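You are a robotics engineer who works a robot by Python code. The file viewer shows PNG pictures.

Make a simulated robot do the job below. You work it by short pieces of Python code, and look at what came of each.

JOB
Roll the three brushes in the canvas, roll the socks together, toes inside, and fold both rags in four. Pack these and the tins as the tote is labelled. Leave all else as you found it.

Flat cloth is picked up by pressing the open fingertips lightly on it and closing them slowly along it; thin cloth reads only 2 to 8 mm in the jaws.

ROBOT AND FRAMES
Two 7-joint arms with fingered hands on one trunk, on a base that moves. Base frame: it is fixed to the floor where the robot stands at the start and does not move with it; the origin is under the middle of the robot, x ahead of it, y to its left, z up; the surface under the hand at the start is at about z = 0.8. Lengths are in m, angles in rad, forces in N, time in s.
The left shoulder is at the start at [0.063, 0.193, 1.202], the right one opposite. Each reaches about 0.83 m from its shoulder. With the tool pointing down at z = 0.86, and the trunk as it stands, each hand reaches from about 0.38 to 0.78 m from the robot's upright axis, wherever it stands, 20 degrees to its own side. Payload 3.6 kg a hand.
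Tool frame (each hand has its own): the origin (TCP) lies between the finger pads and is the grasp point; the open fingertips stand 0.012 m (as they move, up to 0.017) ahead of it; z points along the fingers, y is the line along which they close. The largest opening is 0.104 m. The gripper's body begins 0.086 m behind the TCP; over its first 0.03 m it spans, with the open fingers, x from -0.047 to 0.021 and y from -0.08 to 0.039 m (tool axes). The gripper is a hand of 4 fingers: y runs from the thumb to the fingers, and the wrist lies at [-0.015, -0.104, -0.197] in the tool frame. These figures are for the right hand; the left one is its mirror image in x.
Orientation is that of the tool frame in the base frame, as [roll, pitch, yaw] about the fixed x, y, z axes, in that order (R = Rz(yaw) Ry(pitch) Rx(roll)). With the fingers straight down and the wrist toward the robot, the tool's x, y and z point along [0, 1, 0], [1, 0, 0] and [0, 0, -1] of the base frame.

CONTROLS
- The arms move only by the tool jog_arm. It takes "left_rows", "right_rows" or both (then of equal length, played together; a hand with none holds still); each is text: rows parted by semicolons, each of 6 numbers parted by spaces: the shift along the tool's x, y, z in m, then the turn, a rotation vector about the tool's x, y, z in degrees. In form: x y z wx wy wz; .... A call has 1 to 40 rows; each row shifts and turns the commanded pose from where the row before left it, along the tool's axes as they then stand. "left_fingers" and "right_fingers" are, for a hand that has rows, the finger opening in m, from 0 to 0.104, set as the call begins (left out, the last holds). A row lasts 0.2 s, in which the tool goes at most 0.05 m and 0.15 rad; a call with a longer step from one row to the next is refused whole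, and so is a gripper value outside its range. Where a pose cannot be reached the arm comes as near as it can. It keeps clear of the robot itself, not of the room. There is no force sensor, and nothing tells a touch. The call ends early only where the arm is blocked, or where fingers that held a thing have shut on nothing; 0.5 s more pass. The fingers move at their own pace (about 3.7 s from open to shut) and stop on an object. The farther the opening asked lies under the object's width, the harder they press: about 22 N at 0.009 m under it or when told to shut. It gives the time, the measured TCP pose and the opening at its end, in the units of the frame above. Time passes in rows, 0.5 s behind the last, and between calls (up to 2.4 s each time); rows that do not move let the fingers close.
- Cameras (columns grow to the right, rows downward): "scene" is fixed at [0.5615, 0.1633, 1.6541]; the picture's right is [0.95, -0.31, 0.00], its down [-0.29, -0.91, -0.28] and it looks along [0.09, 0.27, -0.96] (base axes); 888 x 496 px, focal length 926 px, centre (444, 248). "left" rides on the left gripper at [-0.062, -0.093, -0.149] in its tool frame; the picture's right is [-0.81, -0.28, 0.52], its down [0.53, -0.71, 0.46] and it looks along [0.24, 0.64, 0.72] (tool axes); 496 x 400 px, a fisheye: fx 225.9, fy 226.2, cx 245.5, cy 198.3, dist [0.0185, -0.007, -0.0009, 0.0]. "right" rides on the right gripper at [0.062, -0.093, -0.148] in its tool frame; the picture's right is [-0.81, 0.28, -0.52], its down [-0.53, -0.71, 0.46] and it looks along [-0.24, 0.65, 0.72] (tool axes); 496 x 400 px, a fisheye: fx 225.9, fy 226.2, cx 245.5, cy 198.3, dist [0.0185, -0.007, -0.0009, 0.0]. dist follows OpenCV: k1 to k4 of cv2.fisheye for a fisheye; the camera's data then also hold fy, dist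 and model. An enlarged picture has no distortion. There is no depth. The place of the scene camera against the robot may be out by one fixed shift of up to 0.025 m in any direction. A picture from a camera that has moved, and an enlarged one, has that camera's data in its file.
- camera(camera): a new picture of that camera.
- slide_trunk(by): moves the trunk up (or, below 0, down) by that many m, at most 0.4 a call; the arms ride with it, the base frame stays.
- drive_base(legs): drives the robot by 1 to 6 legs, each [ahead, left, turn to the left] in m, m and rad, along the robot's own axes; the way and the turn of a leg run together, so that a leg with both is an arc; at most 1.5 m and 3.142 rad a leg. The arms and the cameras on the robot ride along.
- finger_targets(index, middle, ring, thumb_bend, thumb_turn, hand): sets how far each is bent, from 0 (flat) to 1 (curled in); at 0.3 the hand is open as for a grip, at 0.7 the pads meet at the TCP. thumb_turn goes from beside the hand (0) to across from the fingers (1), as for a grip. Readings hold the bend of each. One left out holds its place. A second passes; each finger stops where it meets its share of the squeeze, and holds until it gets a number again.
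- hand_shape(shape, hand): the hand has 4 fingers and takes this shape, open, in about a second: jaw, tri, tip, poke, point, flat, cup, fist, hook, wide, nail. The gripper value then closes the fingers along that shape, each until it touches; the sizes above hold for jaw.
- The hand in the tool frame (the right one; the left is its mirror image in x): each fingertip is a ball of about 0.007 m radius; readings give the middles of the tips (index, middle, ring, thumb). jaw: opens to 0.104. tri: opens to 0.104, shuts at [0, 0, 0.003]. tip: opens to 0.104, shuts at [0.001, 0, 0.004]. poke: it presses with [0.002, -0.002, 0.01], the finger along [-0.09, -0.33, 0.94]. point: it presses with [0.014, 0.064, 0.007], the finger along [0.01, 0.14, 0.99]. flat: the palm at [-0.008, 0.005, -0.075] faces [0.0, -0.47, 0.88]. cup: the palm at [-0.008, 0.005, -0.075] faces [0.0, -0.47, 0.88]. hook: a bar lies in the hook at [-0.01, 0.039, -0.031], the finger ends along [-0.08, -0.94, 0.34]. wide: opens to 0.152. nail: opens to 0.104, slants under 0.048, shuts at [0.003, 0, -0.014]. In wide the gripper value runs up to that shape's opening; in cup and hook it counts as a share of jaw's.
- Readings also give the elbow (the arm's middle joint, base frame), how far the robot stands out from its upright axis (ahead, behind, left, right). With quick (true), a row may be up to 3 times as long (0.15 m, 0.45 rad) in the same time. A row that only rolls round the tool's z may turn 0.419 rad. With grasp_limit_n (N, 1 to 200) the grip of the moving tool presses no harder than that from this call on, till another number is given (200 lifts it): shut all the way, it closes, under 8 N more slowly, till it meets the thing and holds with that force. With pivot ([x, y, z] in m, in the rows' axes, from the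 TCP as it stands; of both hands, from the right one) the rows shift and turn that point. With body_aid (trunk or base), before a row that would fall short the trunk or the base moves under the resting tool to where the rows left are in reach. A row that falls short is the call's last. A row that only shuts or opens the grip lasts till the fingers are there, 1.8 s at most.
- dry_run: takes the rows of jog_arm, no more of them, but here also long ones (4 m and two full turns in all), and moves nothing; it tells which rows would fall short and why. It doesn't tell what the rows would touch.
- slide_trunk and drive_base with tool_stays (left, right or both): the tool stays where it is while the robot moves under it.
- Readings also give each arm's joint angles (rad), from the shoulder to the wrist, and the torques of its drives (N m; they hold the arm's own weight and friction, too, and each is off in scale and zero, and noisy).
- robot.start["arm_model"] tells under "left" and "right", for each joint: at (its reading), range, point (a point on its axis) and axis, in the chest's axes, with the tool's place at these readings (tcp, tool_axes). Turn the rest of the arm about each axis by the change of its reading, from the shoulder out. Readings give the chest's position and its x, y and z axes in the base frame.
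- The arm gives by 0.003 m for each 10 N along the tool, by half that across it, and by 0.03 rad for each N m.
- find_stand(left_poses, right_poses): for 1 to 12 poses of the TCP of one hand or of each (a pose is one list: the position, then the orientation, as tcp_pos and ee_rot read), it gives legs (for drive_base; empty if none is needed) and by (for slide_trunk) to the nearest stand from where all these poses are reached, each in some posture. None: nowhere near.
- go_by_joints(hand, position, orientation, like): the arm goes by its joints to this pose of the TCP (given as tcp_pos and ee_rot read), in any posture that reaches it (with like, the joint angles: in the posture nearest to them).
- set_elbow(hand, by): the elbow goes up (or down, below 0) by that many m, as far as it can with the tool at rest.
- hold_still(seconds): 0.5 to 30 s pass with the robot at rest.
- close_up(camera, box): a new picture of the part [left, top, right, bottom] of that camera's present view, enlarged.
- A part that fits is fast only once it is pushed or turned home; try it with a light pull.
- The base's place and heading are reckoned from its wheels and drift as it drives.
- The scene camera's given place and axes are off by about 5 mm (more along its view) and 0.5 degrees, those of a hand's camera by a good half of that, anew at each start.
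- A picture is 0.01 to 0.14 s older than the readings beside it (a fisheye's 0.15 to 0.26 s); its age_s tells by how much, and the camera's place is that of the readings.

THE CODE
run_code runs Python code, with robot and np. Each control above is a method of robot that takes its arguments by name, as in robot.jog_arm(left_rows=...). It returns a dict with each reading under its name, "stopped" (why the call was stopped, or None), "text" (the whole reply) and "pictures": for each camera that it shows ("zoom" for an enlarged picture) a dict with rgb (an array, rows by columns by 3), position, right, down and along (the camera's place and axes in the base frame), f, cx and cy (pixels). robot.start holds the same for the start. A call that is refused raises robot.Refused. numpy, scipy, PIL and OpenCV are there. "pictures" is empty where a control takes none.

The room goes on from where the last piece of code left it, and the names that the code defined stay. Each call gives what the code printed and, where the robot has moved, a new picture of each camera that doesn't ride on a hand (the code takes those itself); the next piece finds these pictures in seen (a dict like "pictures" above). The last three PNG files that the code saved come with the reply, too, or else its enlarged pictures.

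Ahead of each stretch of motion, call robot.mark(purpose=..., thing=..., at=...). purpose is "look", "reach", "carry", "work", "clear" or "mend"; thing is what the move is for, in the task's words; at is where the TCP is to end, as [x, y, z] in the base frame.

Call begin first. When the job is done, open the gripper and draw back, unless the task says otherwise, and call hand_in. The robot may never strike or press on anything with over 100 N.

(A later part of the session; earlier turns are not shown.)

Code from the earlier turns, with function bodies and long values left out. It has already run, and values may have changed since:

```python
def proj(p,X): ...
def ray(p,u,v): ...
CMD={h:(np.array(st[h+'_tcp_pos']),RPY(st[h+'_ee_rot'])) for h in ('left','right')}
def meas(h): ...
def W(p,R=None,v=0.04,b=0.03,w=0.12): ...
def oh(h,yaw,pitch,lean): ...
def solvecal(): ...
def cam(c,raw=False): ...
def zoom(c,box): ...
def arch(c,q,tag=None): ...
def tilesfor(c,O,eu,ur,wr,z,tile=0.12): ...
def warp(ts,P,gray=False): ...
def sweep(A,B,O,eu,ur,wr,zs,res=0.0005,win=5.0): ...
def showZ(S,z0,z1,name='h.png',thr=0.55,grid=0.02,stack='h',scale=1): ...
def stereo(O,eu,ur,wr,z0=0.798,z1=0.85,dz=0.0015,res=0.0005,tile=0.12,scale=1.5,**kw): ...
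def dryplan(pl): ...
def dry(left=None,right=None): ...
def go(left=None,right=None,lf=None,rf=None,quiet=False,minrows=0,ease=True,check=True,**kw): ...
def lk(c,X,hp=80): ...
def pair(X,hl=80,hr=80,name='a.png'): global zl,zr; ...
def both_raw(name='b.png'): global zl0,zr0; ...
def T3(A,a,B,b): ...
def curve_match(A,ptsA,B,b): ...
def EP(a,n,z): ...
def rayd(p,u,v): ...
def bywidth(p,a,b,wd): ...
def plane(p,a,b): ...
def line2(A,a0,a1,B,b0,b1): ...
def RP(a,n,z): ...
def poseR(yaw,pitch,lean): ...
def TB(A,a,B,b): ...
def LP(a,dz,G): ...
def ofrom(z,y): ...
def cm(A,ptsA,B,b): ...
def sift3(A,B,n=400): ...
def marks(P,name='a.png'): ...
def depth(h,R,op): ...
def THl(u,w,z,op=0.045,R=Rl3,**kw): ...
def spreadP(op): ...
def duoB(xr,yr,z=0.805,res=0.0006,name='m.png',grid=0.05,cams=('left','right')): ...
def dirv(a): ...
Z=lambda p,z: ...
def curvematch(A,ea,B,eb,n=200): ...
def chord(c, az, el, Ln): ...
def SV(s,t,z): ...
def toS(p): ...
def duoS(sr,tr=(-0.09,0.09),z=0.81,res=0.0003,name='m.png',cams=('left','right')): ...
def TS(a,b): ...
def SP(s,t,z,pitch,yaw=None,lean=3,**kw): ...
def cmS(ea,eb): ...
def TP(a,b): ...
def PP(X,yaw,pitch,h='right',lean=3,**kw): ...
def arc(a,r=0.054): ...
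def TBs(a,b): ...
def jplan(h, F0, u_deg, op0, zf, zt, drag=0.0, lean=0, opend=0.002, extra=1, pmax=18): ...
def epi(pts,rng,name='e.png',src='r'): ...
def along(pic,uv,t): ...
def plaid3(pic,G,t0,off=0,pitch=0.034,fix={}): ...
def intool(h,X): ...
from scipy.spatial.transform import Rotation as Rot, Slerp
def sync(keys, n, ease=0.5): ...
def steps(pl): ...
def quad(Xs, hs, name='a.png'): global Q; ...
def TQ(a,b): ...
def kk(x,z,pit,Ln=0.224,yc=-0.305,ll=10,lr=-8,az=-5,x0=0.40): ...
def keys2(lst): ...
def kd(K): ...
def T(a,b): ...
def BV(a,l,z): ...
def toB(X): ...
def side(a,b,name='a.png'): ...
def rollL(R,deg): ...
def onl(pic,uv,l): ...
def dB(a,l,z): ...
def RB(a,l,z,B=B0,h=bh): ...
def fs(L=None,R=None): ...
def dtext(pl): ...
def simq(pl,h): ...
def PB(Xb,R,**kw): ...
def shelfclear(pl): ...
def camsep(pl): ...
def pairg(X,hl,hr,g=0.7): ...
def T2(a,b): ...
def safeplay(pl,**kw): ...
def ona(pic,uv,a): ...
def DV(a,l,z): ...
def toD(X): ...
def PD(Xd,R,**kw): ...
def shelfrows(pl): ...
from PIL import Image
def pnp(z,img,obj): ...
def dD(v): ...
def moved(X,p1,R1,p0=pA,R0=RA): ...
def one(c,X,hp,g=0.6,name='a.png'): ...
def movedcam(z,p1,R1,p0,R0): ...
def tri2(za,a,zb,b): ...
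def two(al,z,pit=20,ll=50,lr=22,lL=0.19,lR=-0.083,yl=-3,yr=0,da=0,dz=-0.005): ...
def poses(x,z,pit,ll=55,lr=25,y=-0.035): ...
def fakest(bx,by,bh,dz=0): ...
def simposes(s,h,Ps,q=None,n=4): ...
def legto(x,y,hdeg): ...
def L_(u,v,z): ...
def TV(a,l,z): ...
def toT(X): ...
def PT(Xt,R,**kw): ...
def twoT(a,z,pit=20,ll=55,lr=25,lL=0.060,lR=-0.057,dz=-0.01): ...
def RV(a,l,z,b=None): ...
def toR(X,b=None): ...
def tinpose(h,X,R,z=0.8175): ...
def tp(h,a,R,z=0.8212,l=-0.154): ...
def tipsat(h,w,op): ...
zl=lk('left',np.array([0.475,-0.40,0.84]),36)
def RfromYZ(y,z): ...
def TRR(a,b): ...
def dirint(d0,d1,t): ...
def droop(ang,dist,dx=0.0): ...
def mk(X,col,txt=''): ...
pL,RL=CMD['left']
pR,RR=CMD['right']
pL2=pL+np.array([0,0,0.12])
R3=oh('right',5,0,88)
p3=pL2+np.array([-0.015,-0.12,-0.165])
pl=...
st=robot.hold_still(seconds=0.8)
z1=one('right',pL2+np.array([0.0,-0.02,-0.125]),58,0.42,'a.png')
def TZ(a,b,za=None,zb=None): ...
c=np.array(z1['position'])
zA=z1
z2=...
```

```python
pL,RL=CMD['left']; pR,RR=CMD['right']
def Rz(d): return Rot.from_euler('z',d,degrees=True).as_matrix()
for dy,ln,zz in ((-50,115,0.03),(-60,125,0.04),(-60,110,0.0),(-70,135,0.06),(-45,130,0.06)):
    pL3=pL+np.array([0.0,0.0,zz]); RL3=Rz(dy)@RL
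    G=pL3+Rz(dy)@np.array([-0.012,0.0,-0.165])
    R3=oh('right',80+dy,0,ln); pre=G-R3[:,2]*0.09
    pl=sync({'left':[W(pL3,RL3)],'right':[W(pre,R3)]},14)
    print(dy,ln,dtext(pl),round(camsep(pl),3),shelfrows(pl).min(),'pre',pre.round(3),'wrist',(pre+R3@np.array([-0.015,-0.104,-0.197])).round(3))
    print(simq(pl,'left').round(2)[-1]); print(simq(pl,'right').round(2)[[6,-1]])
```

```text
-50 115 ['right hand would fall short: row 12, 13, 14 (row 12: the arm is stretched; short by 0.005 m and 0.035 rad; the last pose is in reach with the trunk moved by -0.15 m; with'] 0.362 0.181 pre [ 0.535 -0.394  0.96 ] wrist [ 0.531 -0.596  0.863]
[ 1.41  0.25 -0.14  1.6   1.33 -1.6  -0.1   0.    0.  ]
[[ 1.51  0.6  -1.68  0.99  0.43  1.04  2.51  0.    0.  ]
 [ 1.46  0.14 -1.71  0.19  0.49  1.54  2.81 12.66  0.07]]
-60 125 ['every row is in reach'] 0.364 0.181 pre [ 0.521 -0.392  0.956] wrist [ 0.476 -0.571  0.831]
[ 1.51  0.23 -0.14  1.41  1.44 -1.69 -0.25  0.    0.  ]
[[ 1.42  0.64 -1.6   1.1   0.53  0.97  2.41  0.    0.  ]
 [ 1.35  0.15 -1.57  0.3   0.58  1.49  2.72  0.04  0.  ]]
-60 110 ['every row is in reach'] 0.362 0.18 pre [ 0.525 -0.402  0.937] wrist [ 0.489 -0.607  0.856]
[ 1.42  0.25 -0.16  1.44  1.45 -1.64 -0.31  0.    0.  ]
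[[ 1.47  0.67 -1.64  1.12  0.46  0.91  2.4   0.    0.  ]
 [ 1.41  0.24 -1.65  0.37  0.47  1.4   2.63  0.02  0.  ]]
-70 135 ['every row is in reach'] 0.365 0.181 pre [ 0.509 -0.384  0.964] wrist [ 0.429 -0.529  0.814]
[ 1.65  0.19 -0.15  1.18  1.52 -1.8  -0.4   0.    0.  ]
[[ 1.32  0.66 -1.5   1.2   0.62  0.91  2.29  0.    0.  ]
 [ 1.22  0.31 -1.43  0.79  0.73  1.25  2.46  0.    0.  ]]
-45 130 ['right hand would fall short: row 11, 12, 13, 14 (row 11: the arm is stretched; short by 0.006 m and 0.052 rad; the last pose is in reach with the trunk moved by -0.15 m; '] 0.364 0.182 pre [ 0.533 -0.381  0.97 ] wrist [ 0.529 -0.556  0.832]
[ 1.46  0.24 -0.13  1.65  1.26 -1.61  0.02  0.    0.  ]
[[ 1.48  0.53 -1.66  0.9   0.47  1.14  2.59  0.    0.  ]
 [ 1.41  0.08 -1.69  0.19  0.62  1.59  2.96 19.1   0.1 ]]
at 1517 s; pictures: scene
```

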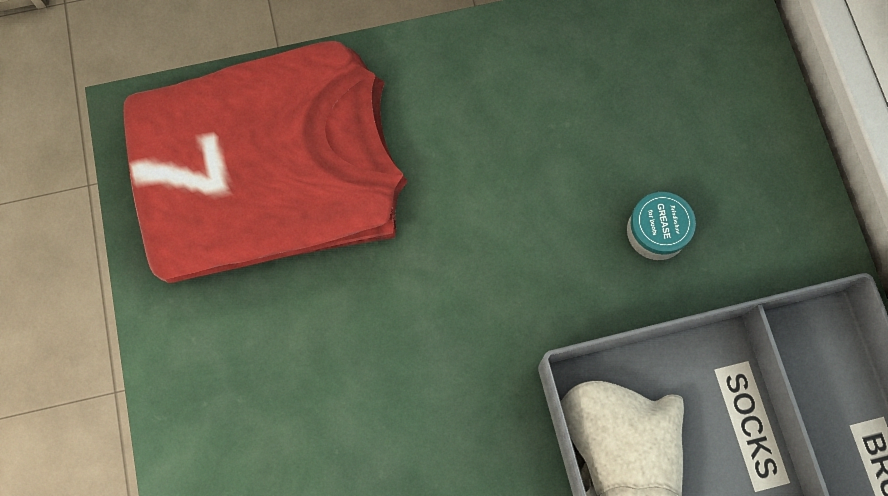

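```python
for dy,ln,dp in ((-60,120,(-0.02,0,0.12)),(-60,120,(0.0,0,0.14)),(-60,125,(0.0,0.03,0.15)),(-50,120,(-0.02,0.0,0.14)),(-65,125,(0.02,0.02,0.16))):
    pL3=pL+np.array(dp); RL3=Rz(dy)@RL
    G=pL3+Rz(dy)@np.array([-0.012,0.0,-0.165])
    R3=oh('right',80+dy,0,ln); pre=G-R3[:,2]*0.09
    pl=sync({'left':[W(pL3,RL3)],'right':[W(pre,R3)]},14)
    print(dy,ln,dp,dtext(pl),round(camsep(pl),3),shelfrows(pl).min(),'pre',pre.round(3),'wrist',(pre+R3@np.array([-0.015,-0.104,-0.197])).round(3))
    print(simq(pl,'left').round(2)[-1]); print(simq(pl,'right').round(2)[[-1]])
    s_=simposes(st,'right',[(pre,R3),(G,R3)]); print(s_[-1].round(2))
```

```text
-60 120 (-0.02, 0, 0.12) ['every row is in reach'] 0.363 0.179 pre [ 0.503 -0.396  1.043] wrist [ 0.461 -0.585  0.932]
[ 1.68  0.19 -0.1   1.4   1.44 -1.78 -0.1   0.    0.  ]
[[ 1.48  0.59 -1.56  1.16  0.6   1.03  2.56  0.    0.  ]]
[ 1.48  0.58 -1.48  1.45  0.67  0.75  2.41  0.    0.  ]
-60 120 (0.0, 0, 0.14) ['every row is in reach'] 0.363 0.18 pre [ 0.523 -0.396  1.063] wrist [ 0.481 -0.585  0.952]
[ 1.78  0.17 -0.1   1.25  1.42 -1.79 -0.16  0.    0.  ]
[[ 1.53  0.56 -1.56  1.1   0.59  1.03  2.62  0.    0.  ]]
[ 1.53  0.55 -1.49  1.39  0.66  0.75  2.47  0.    0.  ]
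-60 125 (0.0, 0.03, 0.15) ['every row is in reach'] 0.364 0.18 pre [ 0.521 -0.362  1.066] wrist [ 0.476 -0.541  0.941]
[ 1.81  0.22 -0.07  1.21  1.44 -1.83 -0.18  0.    0.  ]
[[ 1.48  0.48 -1.52  1.11  0.65  1.    2.58  0.    0.  ]]
[ 1.49  0.46 -1.43  1.38  0.72  0.72  2.42  0.    0.  ]
-50 120 (-0.02, 0.0, 0.14) ['every row is in reach'] 0.363 0.18 pre [ 0.513 -0.391  1.063] wrist [ 0.505 -0.585  0.952]
[ 1.68  0.19 -0.09  1.54  1.32 -1.75  0.07  0.    0.  ]
[[ 1.58  0.47 -1.64  0.92  0.52  1.23  2.78  0.    0.  ]]
[ 1.6   0.54 -1.58  1.33  0.57  0.91  2.64  0.    0.  ]
-65 125 (0.02, 0.02, 0.16) ['every row is in reach'] 0.364 0.18 pre [ 0.536 -0.373  1.076] wrist [ 0.475 -0.548  0.951]
[ 1.94  0.18 -0.1   0.92  1.44 -1.85 -0.36  0.    0.  ]
[[ 1.47  0.51 -1.47  1.15  0.69  0.93  2.52  0.    0.  ]]
[ 1.48  0.47 -1.38  1.38  0.77  0.67  2.36  0.    0.  ]
at 1517 s; pictures: scene
```

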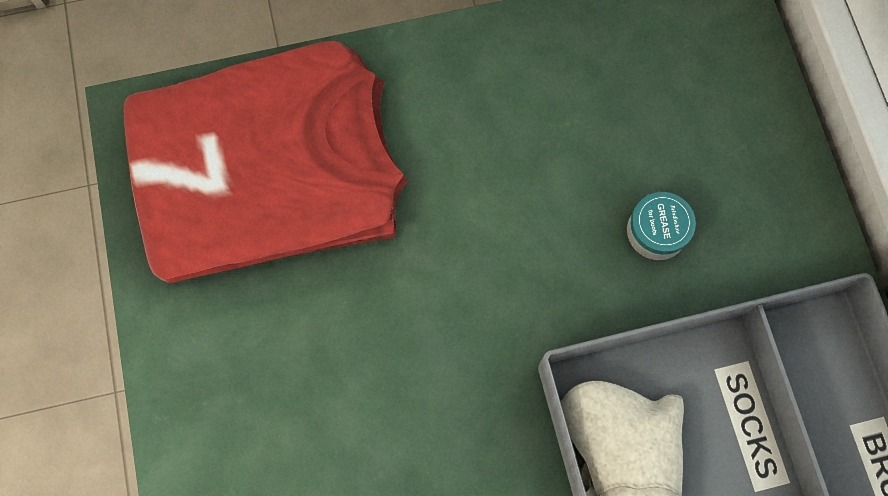

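```python
dy=-60; pL3=pL+np.array([0,0,0.14]); RL3=Rz(dy)@RL
G=pL3+Rz(dy)@np.array([-0.012,0.0,-0.165])
R3=oh('right',80+dy,0,120); pre=G-R3[:,2]*0.095
pl=sync({'left':[W(pL3,RL3)],'right':[W(pre,R3)]},16,ease=0.7)
measL_A=meas('left')
robot.mark(purpose='reach',thing='red rag',at=pre.tolist())
safeplay(pl,rf=0.05)
st=robot.hold_still(seconds=0.8)
both_raw()
z1=one('right',G+np.array([0,-0.01,0.025]),75,0.45,'a.png')
```

```text
left: p=[ 0.5019 -0.3333  1.2725] err=[-0.1 -0.3 -0.5]mm 0.4deg open=0.0 q=[ 1.78  0.22 -0.18  1.25  1.49 -1.73 -0.15]
right: p=[ 0.5229 -0.4003  1.0598] err=[-1.2 -0.4 -0.7]mm 0.3deg open=0.0489 q=[ 1.52  0.56 -1.56  1.09  0.58  1.05  2.63]
t 1520.9 stopped None chest [-0.0072, -0.3509, 1.2095] base [-0.0537, -0.3484, -0.05]
at 1522 s; pictures: scene, b.png, a.png
```

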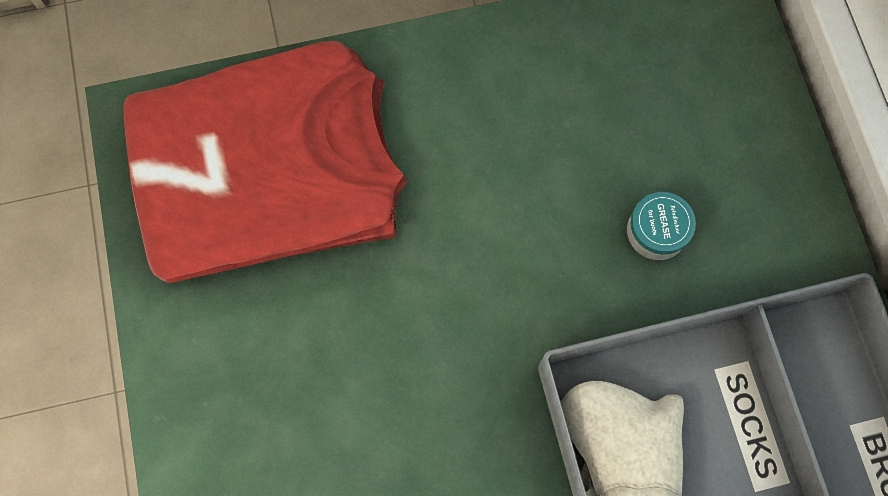

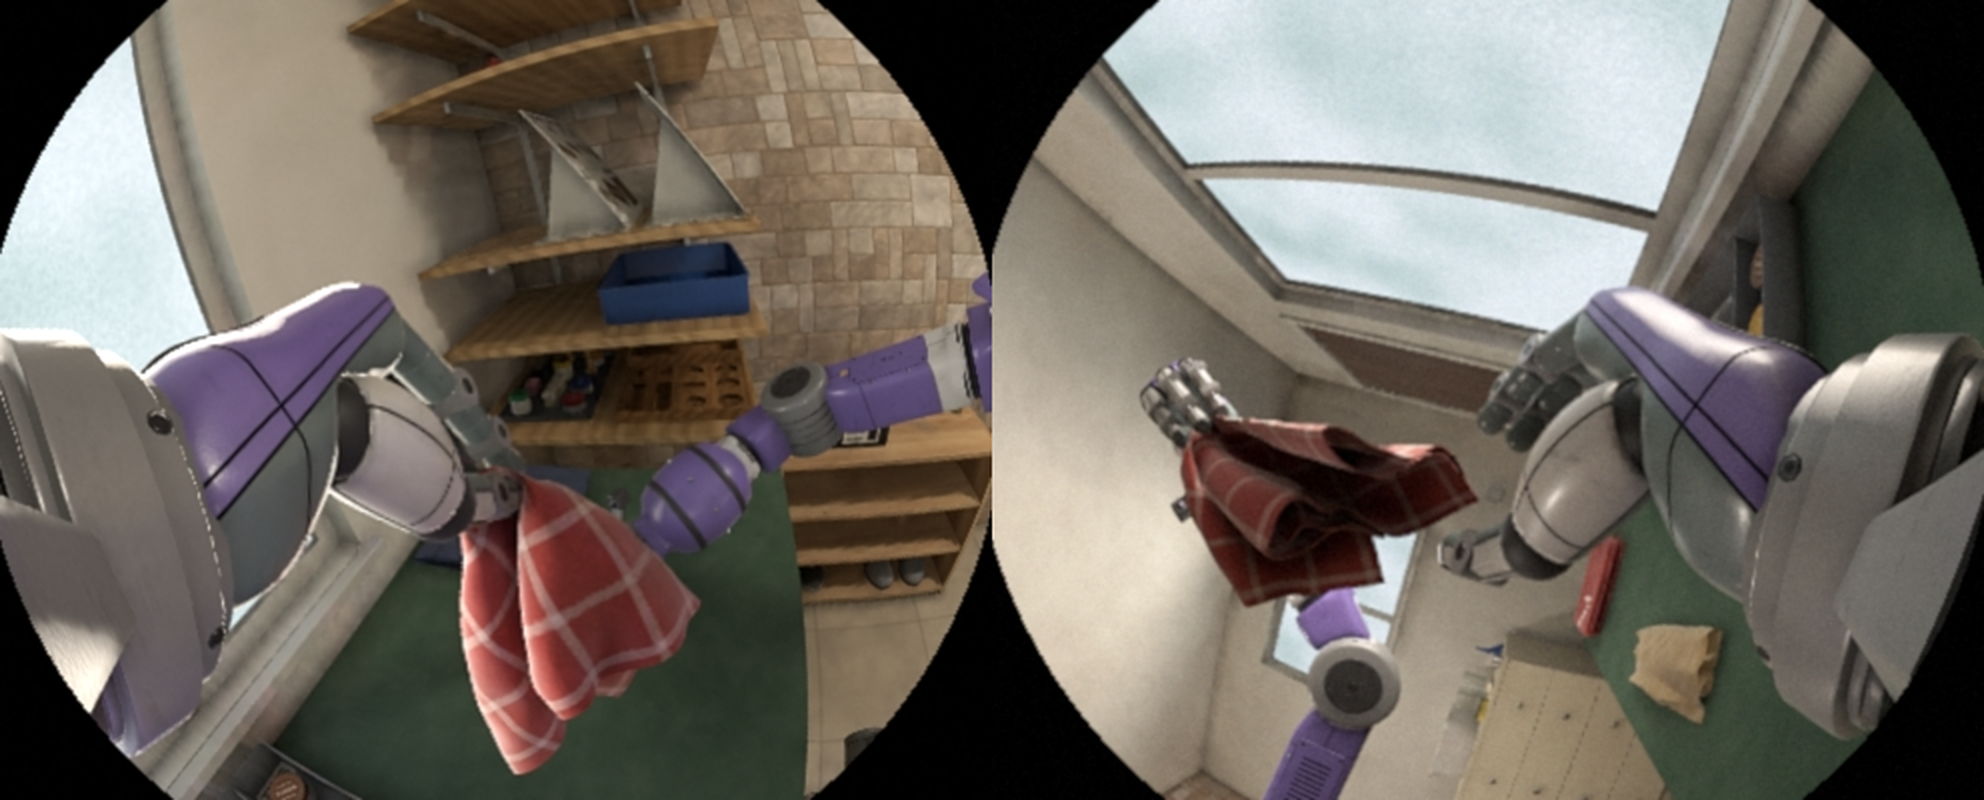

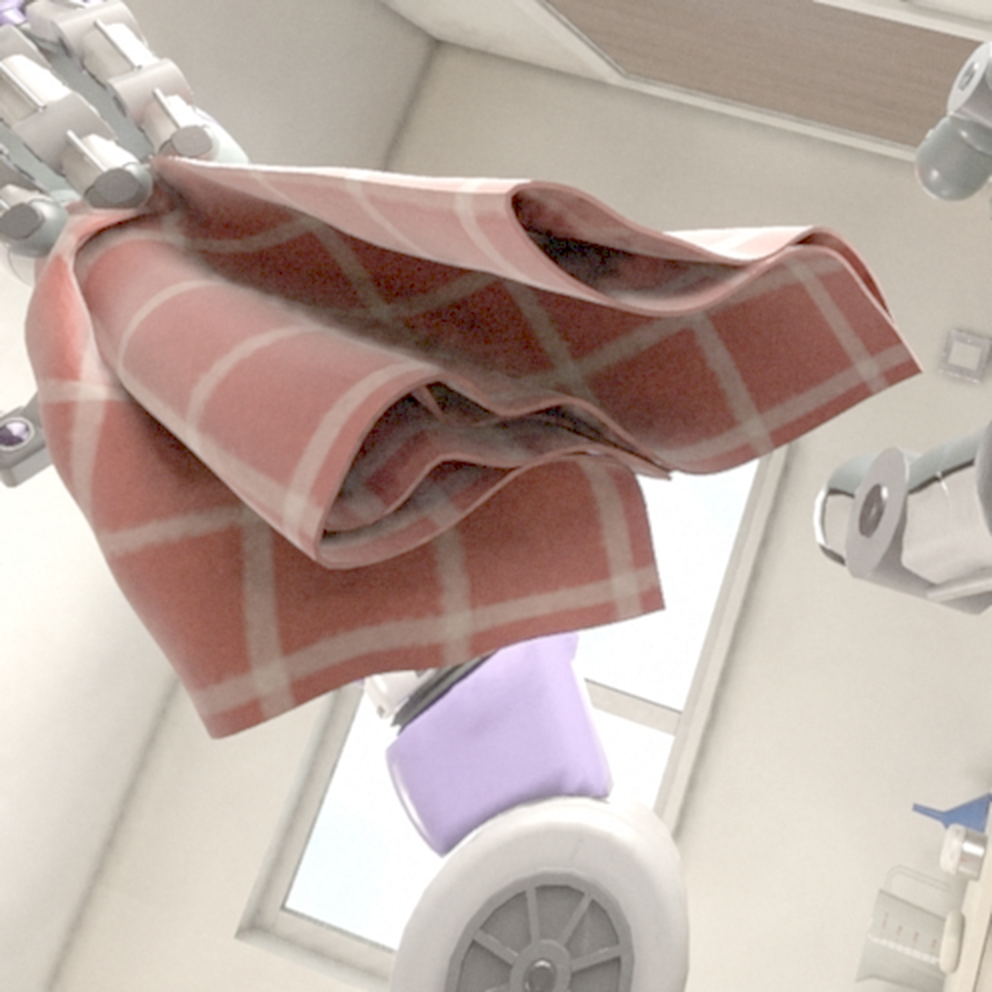

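```python
pA,RA=measL_A; pB,RB=meas('left'); Mx=Rz(dy)
zAt=dict(zA); zAt['position']=pB+Mx@(np.array(zA['position'])-pA)
for k in ('right','down','along'): zAt[k]=Mx@np.array(zA[k])
P={}
for nm,a,b in [('Z',(755,850),(920,370)),('xZ',(700,818),(866,366)),('x2',(675,645),(795,262)),("M'",(780,180),(515,192)),("xM'",(717,185),(470,192)),('X',(715,740),(663,608)),('Y',(610,700),(670,478)),('N',(625,255),(325,545)),('Zbend',(603,855),(700,472)),('hem3',(735,510),(680,315)),('hem2',(728,635),(805,250))]:
    X,e=tri2(zAt,(a[0]/2,a[1]/2),z1,(b[0]/2,b[1]/2)); P[nm]=X; print(nm,(X-pB).round(3),round(e,4),intool('right',X))
z2=one('right',P['Z']+np.array([0.01,-0.01,0.015]),30,0.45,'b.png')
```

```text
Z [ 0.027  0.042 -0.202] 0.0008 [-0.0419  0.0416  0.092 ]
xZ [ 0.024  0.041 -0.188] 0.0003 [-0.0299  0.0385  0.0987]
x2 [ 0.04   0.019 -0.168] 0.0019 [0.0009 0.046  0.0857]
M' [ 0.023 -0.068 -0.134] 0.0048 [ 0.0681 -0.0001  0.0371]
xM' [ 0.022 -0.061 -0.124] 0.0026 [0.0736 0.0013 0.0482]
X [-0.04   0.011 -0.165] 0.0016 [-0.0065 -0.032   0.1043]
Y [-0.015  0.02  -0.154] 0.0028 [ 0.0032 -0.0051  0.1101]
N [-0.042 -0.043 -0.115] 0.0062 [ 0.0624 -0.0521  0.0866]
Zbend [-0.014  0.041 -0.162] 0.0103 [-0.0127  0.003   0.1228]
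hem3 [ 0.016 -0.014 -0.157] 0.0041 [0.0218 0.0123 0.0719]
hem2 [ 0.041  0.011 -0.174] 0.0072 [-0.0004  0.0444  0.0764]
at 1522 s; pictures: b.png
```

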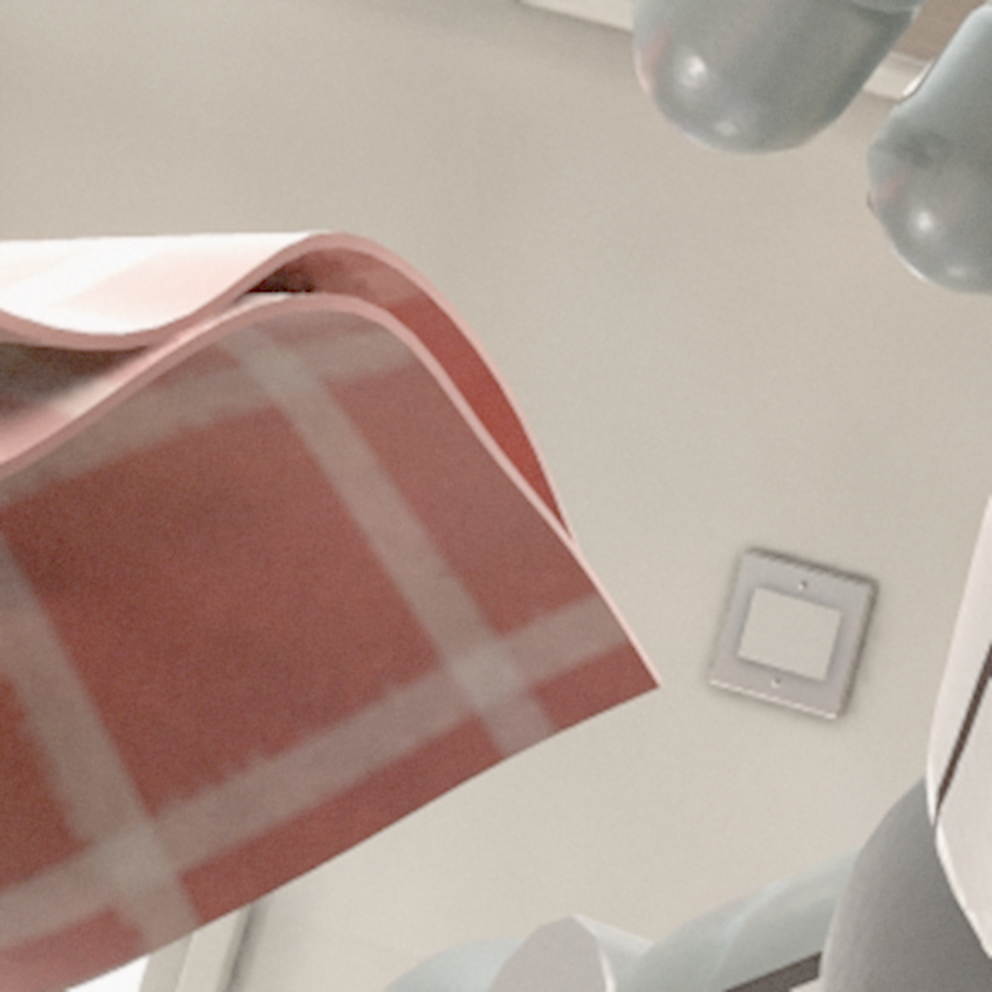

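```python
pR,RR=CMD['right']
R4=RR@Rot.from_euler('x',18,degrees=True).as_matrix()
G=pR+RR@np.array([-0.011,0.031,0.094])
pl=sync({'right':[W(G-R4[:,2]*0.045,R4),W(G,R4)]},11)
print(dtext(pl),simq(pl,'right').round(2)[[5,-1]],shelfrows(pl).min())
for k in P: print(k,(R4.T@(P[k]-G)).round(3))
robot.mark(purpose='reach',thing='red rag',at=G.tolist())
if safeplay(pl,rf=0.038):
    print(st['right_fingertips'])
    z1=one('right',G+np.array([0,-0.0,0.015]),65,0.45,'a.png')
```

```text
['right hand would fall short: row 5, 6 (row 5: the arm is stretched; short by 0.012 m and 0.07 rad; another posture of the arm reaches the last pose; with body_aid the rob'] [[ 1.61  0.01 -1.62  0.19  0.5   1.56  2.89 10.17  0.06]
 [ 1.63  0.11 -1.63  0.5   0.51  1.42  2.8   0.01  0.  ]] 0.278
Z [-0.031  0.01  -0.005]
xZ [-0.019  0.009  0.002]
x2 [ 0.012  0.012 -0.013]
M' [ 0.079 -0.047 -0.044]
xM' [ 0.085 -0.042 -0.034]
X [ 0.005 -0.057  0.029]
Y [ 0.014 -0.029  0.026]
N [ 0.073 -0.081  0.019]
Zbend [-0.002 -0.018  0.036]
hem3 [ 0.033 -0.025 -0.015]
hem2 [ 0.011  0.007 -0.021]
NOT PLAYED ['right hand would fall short: row 5, 6 (row 5: the arm is stretched; short by 0.012 m and 0.07 rad; another posture of the arm reaches the last pose; with body_aid the rob']
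at 1522 s; pictures: scene
```

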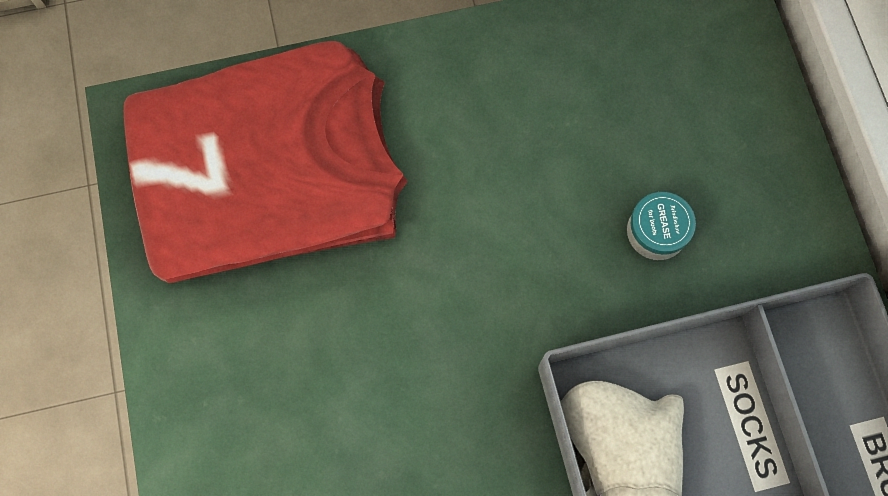

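```python
pL,RL=CMD['left']
sh=np.array([-0.05,-0.005,0.0])
G2=G+sh
pl=sync({'left':[W(pL+sh,RL),W(pL+sh,RL)],'right':[W(G2-R4[:,2]*0.055,R4),W(G2,R4)]},15)
print(dtext(pl),simq(pl,'right').round(2)[[7,-1]],simq(pl,'left').round(2)[-1])
robot.mark(purpose='reach',thing='red rag',at=G2.tolist())
if safeplay(pl,rf=0.040):
    print(st['right_fingertips'])
    z1=one('right',G2+np.array([0,-0.0,0.015]),65,0.45,'a.png')
```

```text
['every row is in reach'] [[ 1.58  0.26 -1.61  0.69  0.47  1.41  2.75  0.    0.  ]
 [ 1.59  0.37 -1.59  1.04  0.49  1.18  2.65  0.    0.  ]] [ 1.69  0.24 -0.15  1.52  1.52 -1.75  0.03  0.    0.  ]
left: p=[ 0.4529 -0.3385  1.2725] err=[ 0.9 -0.5 -0.5]mm 0.4deg open=0.0 q=[ 1.69  0.24 -0.16  1.52  1.52 -1.74  0.03]
right: p=[ 0.4721 -0.3141  1.0974] err=[-1.4 -1.4 -0.6]mm 0.2deg open=0.0397 q=[ 1.58  0.38 -1.57  1.05  0.48  1.18  2.65]
t 1525.2 stopped None chest [-0.0072, -0.3509, 1.2095] base [-0.0537, -0.3484, -0.05]
[[0.0058, 0.0269, 0.0045], [-0.0112, 0.0272, 0.0044], [-0.0282, 0.0278, 0.0006], [-0.0001, -0.0283, 0.0024]]
at 1525 s; pictures: scene, a.png
```

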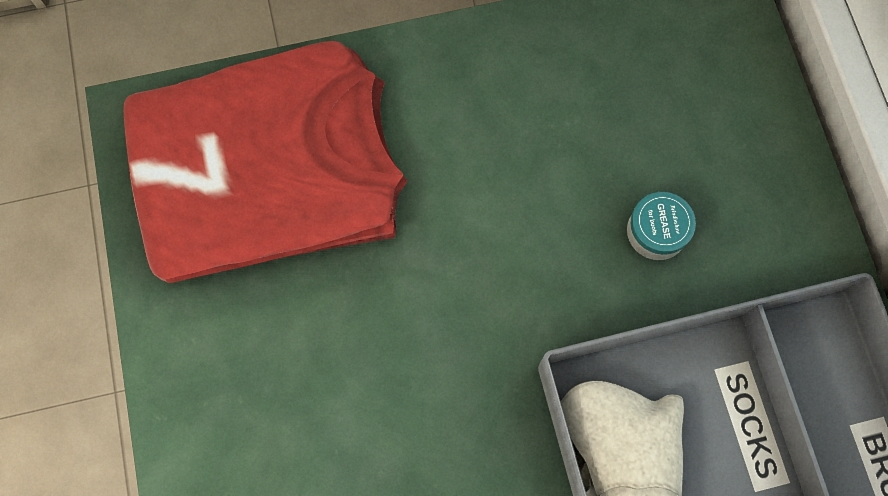

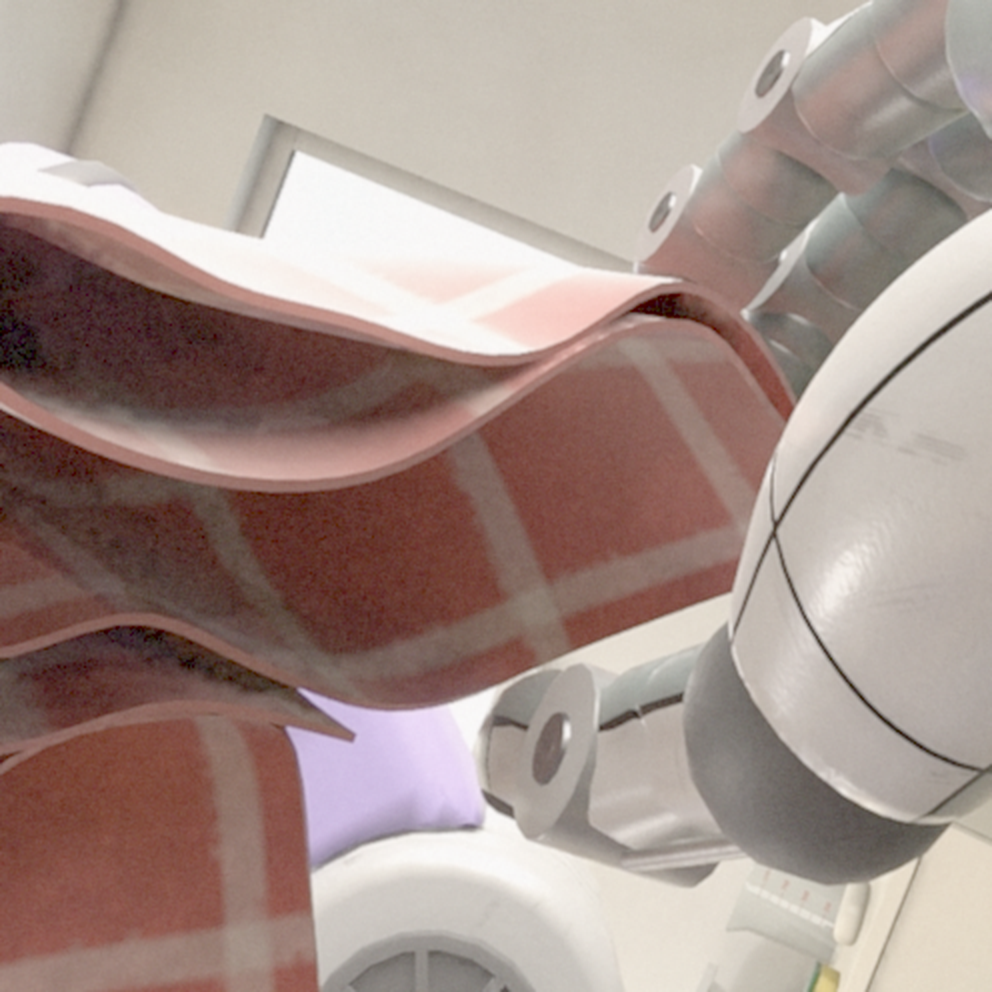

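```python
pR,RR=CMD['right']
tg=pR+RR@np.array([0,0.002,0.003])
robot.mark(purpose='work',thing='red rag',at=tg.tolist())
pl=sync({'right':[W(tg,RR)]},9)
safeplay(pl,rf=0.0,grasp_limit_n=15)
print(st['right_fingertips'])
z1=one('right',tg+np.array([0,-0.0,0.015]),75,0.45,'a.png')
```

```text
left: p=[ 0.4529 -0.3386  1.2725] err=[ 0.9 -0.6 -0.5]mm 0.4deg open=0.0 q=[ 1.69  0.24 -0.16  1.52  1.52 -1.74  0.03]
right: p=[ 0.4721 -0.3109  1.0985] err=[-1.3 -1.4 -1.2]mm 0.2deg open=0.0 q=[ 1.58  0.37 -1.57  1.05  0.48  1.17  2.65]
t 1529.2 stopped None chest [-0.0072, -0.3509, 1.2095] base [-0.0537, -0.3484, -0.05]
[[0.0098, -0.0003, 0.0036], [-0.0117, 0.0045, 0.0045], [-0.0281, 0.0009, -0.0007], [-0.0013, -0.0077, 0.0045]]
at 1529 s; pictures: scene, a.png
```

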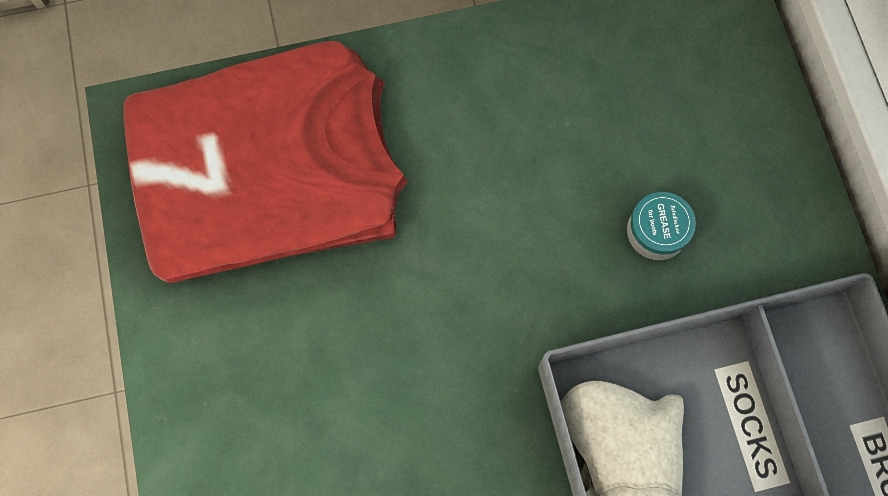

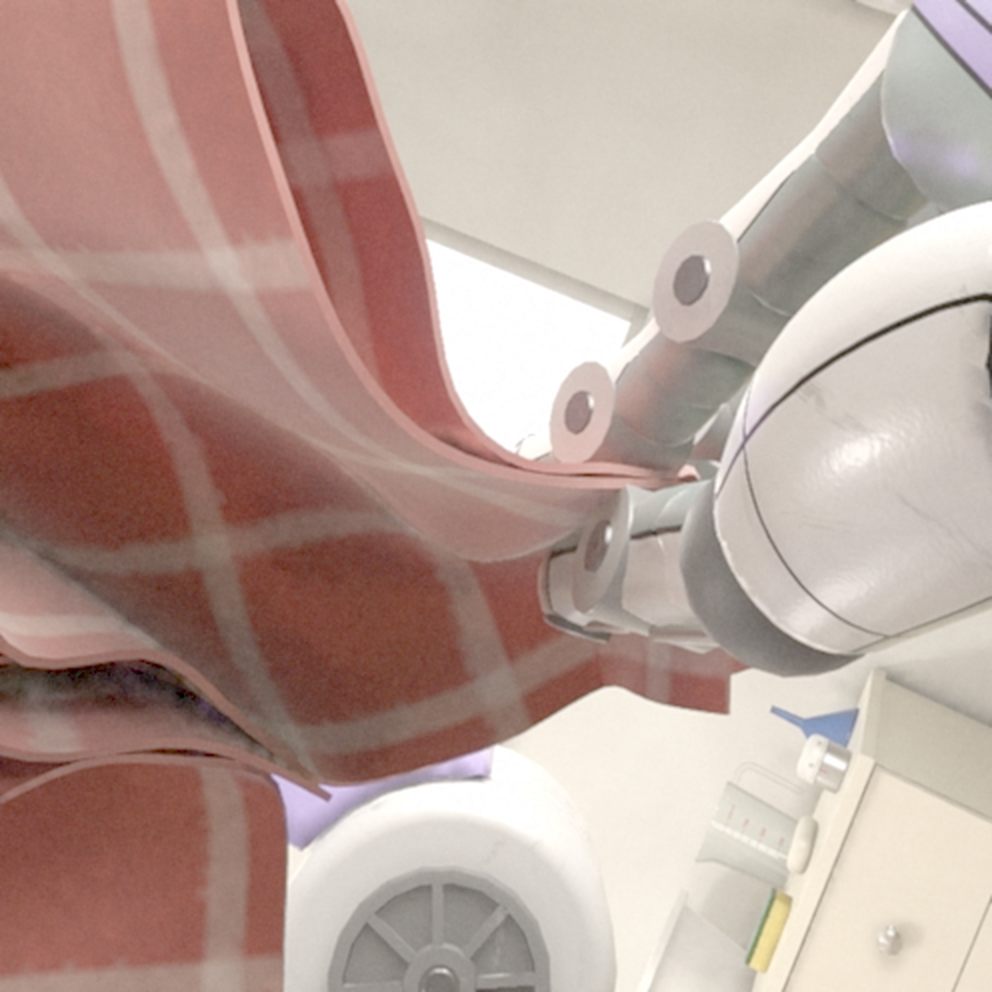

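```python
pL,RL=CMD['left']; pR,RR=CMD['right']
d0=pL-pR; print(d0,np.linalg.norm(d0))
pR1=np.array([0.49,-0.42,1.17]); RR1=oh('right',-3,12,28)
RL1=oh('left',-8,12,62)
dm=Rz(10)@np.array([0,0.125,0.095]); d1=Rz(-3)@np.array([-0.01,0.128,-0.09])
sL=Slerp([0,1],Rot.from_matrix([RL,RL1])); sR=Slerp([0,1],Rot.from_matrix([RR,RR1]))
n=22; ts=np.arange(1,n+1)/n; ts=0.4*ts+0.6*(0.5-0.5*np.cos(np.pi*ts))
def dd_(t): return dirint(d0,dm,t/0.45) if t<0.45 else dirint(dm,d1,(t-0.45)/0.55)
pl={'right':[(pR+(pR1-pR)*t,sR(t).as_matrix()) for t in ts],'left':[(pR+(pR1-pR)*t+dd_(t),sL(t).as_matrix()) for t in ts]}
steps(pl); print(dtext(pl)); print('camsep',camsep(pl),shelfrows(pl).min())
print(simq(pl,'left').round(2)[[0,5,10,15,-1]]); print(simq(pl,'right').round(2)[[0,5,10,15,-1]])
```

```text
[-0.02143365 -0.02850779  0.17329068] 0.1769230185896674
right max step 0.008 max rot 0.11
left max step 0.017 max rot 0.06
dist [0.176 0.175 0.173 0.172 0.17  0.168 0.165 0.163 0.16  0.157 0.157 0.157 0.157 0.157 0.157 0.157 0.157 0.157 0.157 0.157 0.157 0.157]
['every row is in reach']
camsep 0.2837604987737375 0.189
[[ 1.68  0.25 -0.14  1.53  1.53 -1.75  0.05  0.    0.  ]
 [ 1.6   0.35 -0.03  1.61  1.56 -1.75  0.18  0.    0.  ]
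 [ 1.34  0.42  0.12  1.74  1.52 -1.68  0.29  0.    0.  ]
 [ 1.05  0.36  0.18  1.88  1.37 -1.52  0.4   0.    0.  ]
 [ 0.89  0.22  0.11  1.95  1.14 -1.36  0.52  0.    0.  ]]
[[ 1.6   0.4  -1.57  1.09  0.47  1.13  2.65  0.    0.  ]
 [ 1.77  0.63 -1.64  1.4   0.37  0.79  2.63  0.    0.  ]
 [ 2.22  0.82 -1.94  1.73  0.16  0.34  2.8   0.    0.  ]
 [ 2.9   0.63 -2.53  1.95  0.12  0.02  2.99  0.    0.  ]
 [ 2.96  0.64 -2.37  2.04  1.2  -0.5   1.82  0.    0.  ]]
at 1529 s; pictures: scene
```

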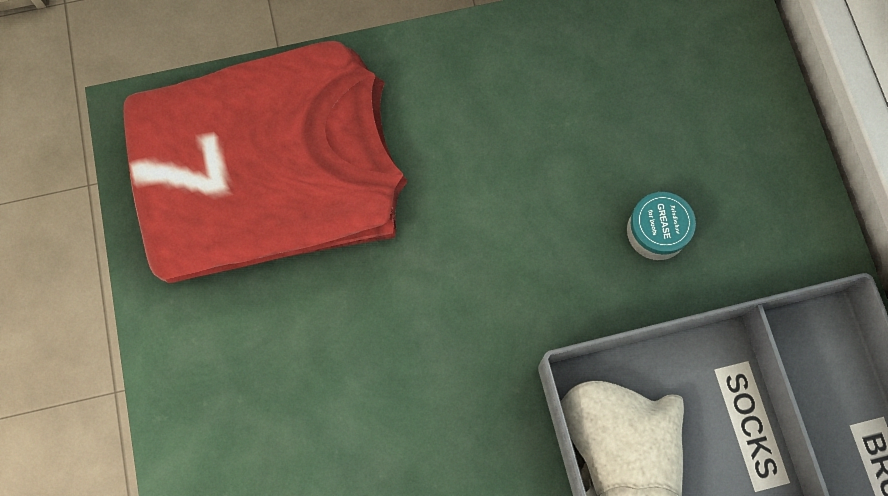

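```python
def mkroll(pR1,RRm,RR1,n=22):
    sR=Slerp([0,0.5,1],Rot.from_matrix([RR,RRm,RR1]))
    ts=np.arange(1,n+1)/n; ts=0.4*ts+0.6*(0.5-0.5*np.cos(np.pi*ts))
    return {'right':[(pR+(pR1-pR)*t,sR(t).as_matrix()) for t in ts],'left':[(pR+(pR1-pR)*t+dd_(t),sL(t).as_matrix()) for t in ts]}
for p1,m,f in (((0.50,-0.42,1.16),(5,15,80),(-3,28,30)),((0.52,-0.40,1.16),(0,20,80),(-8,30,32)),((0.54,-0.40,1.16),(5,20,80),(-3,32,35)),((0.52,-0.40,1.16),(0,10,80),(-5,20,35))):
    pl=mkroll(np.array(p1),oh('right',*m),oh('right',*f))
    print(p1,m,f,dtext(pl),round(camsep(pl),3),shelfrows(pl).min()); print(simq(pl,'right').round(2)[[5,10,15,-1]])
```

```text
(0.5, -0.42, 1.16) (5, 15, 80) (-3, 28, 30) ['every row is in reach'] 0.277 0.165
[[ 1.66  0.64 -1.54  1.44  0.44  0.73  2.46  0.    0.  ]
 [ 1.7   0.89 -1.42  1.86  0.38  0.1   2.24  0.    0.  ]
 [ 2.22  0.96 -1.78  2.09  0.48 -0.4   2.08  0.    0.  ]
 [ 2.45  0.88 -1.89  2.18  0.58 -0.81  1.91  0.    0.  ]]
(0.52, -0.4, 1.16) (0, 20, 80) (-8, 30, 32) ['every row is in reach'] 0.267 0.186
[[ 1.63  0.64 -1.51  1.46  0.46  0.69  2.39  0.    0.  ]
 [ 1.49  0.83 -1.19  1.88  0.38 -0.02  2.05  0.    0.  ]
 [ 1.84  0.89 -1.36  2.09  0.46 -0.61  1.9   0.    0.  ]
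 [ 2.04  0.8  -1.44  2.14  0.5  -1.04  1.76  0.    0.  ]]
(0.54, -0.4, 1.16) (5, 20, 80) (-3, 32, 35) ['every row is in reach'] 0.287 0.185
[[ 1.66  0.61 -1.53  1.39  0.43  0.76  2.43  0.    0.  ]
 [ 1.65  0.81 -1.36  1.76  0.37  0.15  2.14  0.    0.  ]
 [ 2.01  0.89 -1.6   1.96  0.38 -0.34  2.04  0.    0.  ]
 [ 2.21  0.83 -1.7   2.04  0.44 -0.72  1.89  0.    0.  ]]
(0.52, -0.4, 1.16) (0, 10, 80) (-5, 20, 35) ['every row is in reach'] 0.289 0.179
[[ 1.66  0.65 -1.54  1.48  0.46  0.66  2.46  0.    0.  ]
 [ 1.68  0.86 -1.37  1.91  0.4  -0.08  2.27  0.    0.  ]
 [ 2.21  0.88 -1.76  2.01  0.64 -0.43  2.07  0.    0.  ]
 [ 2.45  0.8  -1.88  2.03  0.79 -0.72  1.88  0.    0.  ]]
at 1529 s; pictures: scene
```

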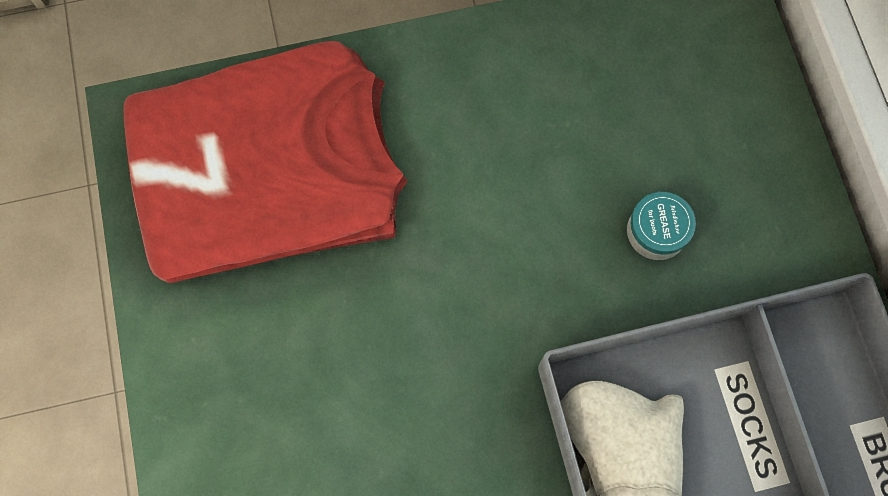

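```python
pl=mkroll(np.array((0.52,-0.40,1.17)),oh('right',0,20,80),oh('right',-8,28,28))
steps(pl)
robot.mark(purpose='carry',thing='red rag',at=pl['right'][-1][0].tolist())
if safeplay(pl):
    both_raw()
    pairg((CMD['left'][0]+CMD['right'][0])/2-np.array([0,0,0.02]),130,130,0.55)
```

```text
right max step 0.0075 max rot 0.126
left max step 0.0171 max rot 0.06
dist [0.176 0.175 0.173 0.172 0.17  0.168 0.165 0.163 0.16  0.157 0.157 0.157 0.157 0.157 0.157 0.157 0.157 0.157 0.157 0.157 0.157 0.157]
left: p=[ 0.5167 -0.2723  1.0796] err=[-0.  -0.6 -0.4]mm 0.4deg open=0.0 q=[ 0.96  0.33  0.05  1.81  1.24 -1.27  0.48]
right: p=[ 0.519  -0.4007  1.1694] err=[-1.  -0.7 -0.6]mm 0.0deg open=0.0 q=[ 2.14  0.76 -1.48  2.11  0.62 -1.12  1.72]
t 1534.4 stopped None chest [-0.007, -0.3509, 1.2083] base [-0.0538, -0.3484, -0.05]
right pic starts at col 992 (992, 992, 3) (992, 992, 3)
at 1535 s; pictures: scene, b.png, a.png
```

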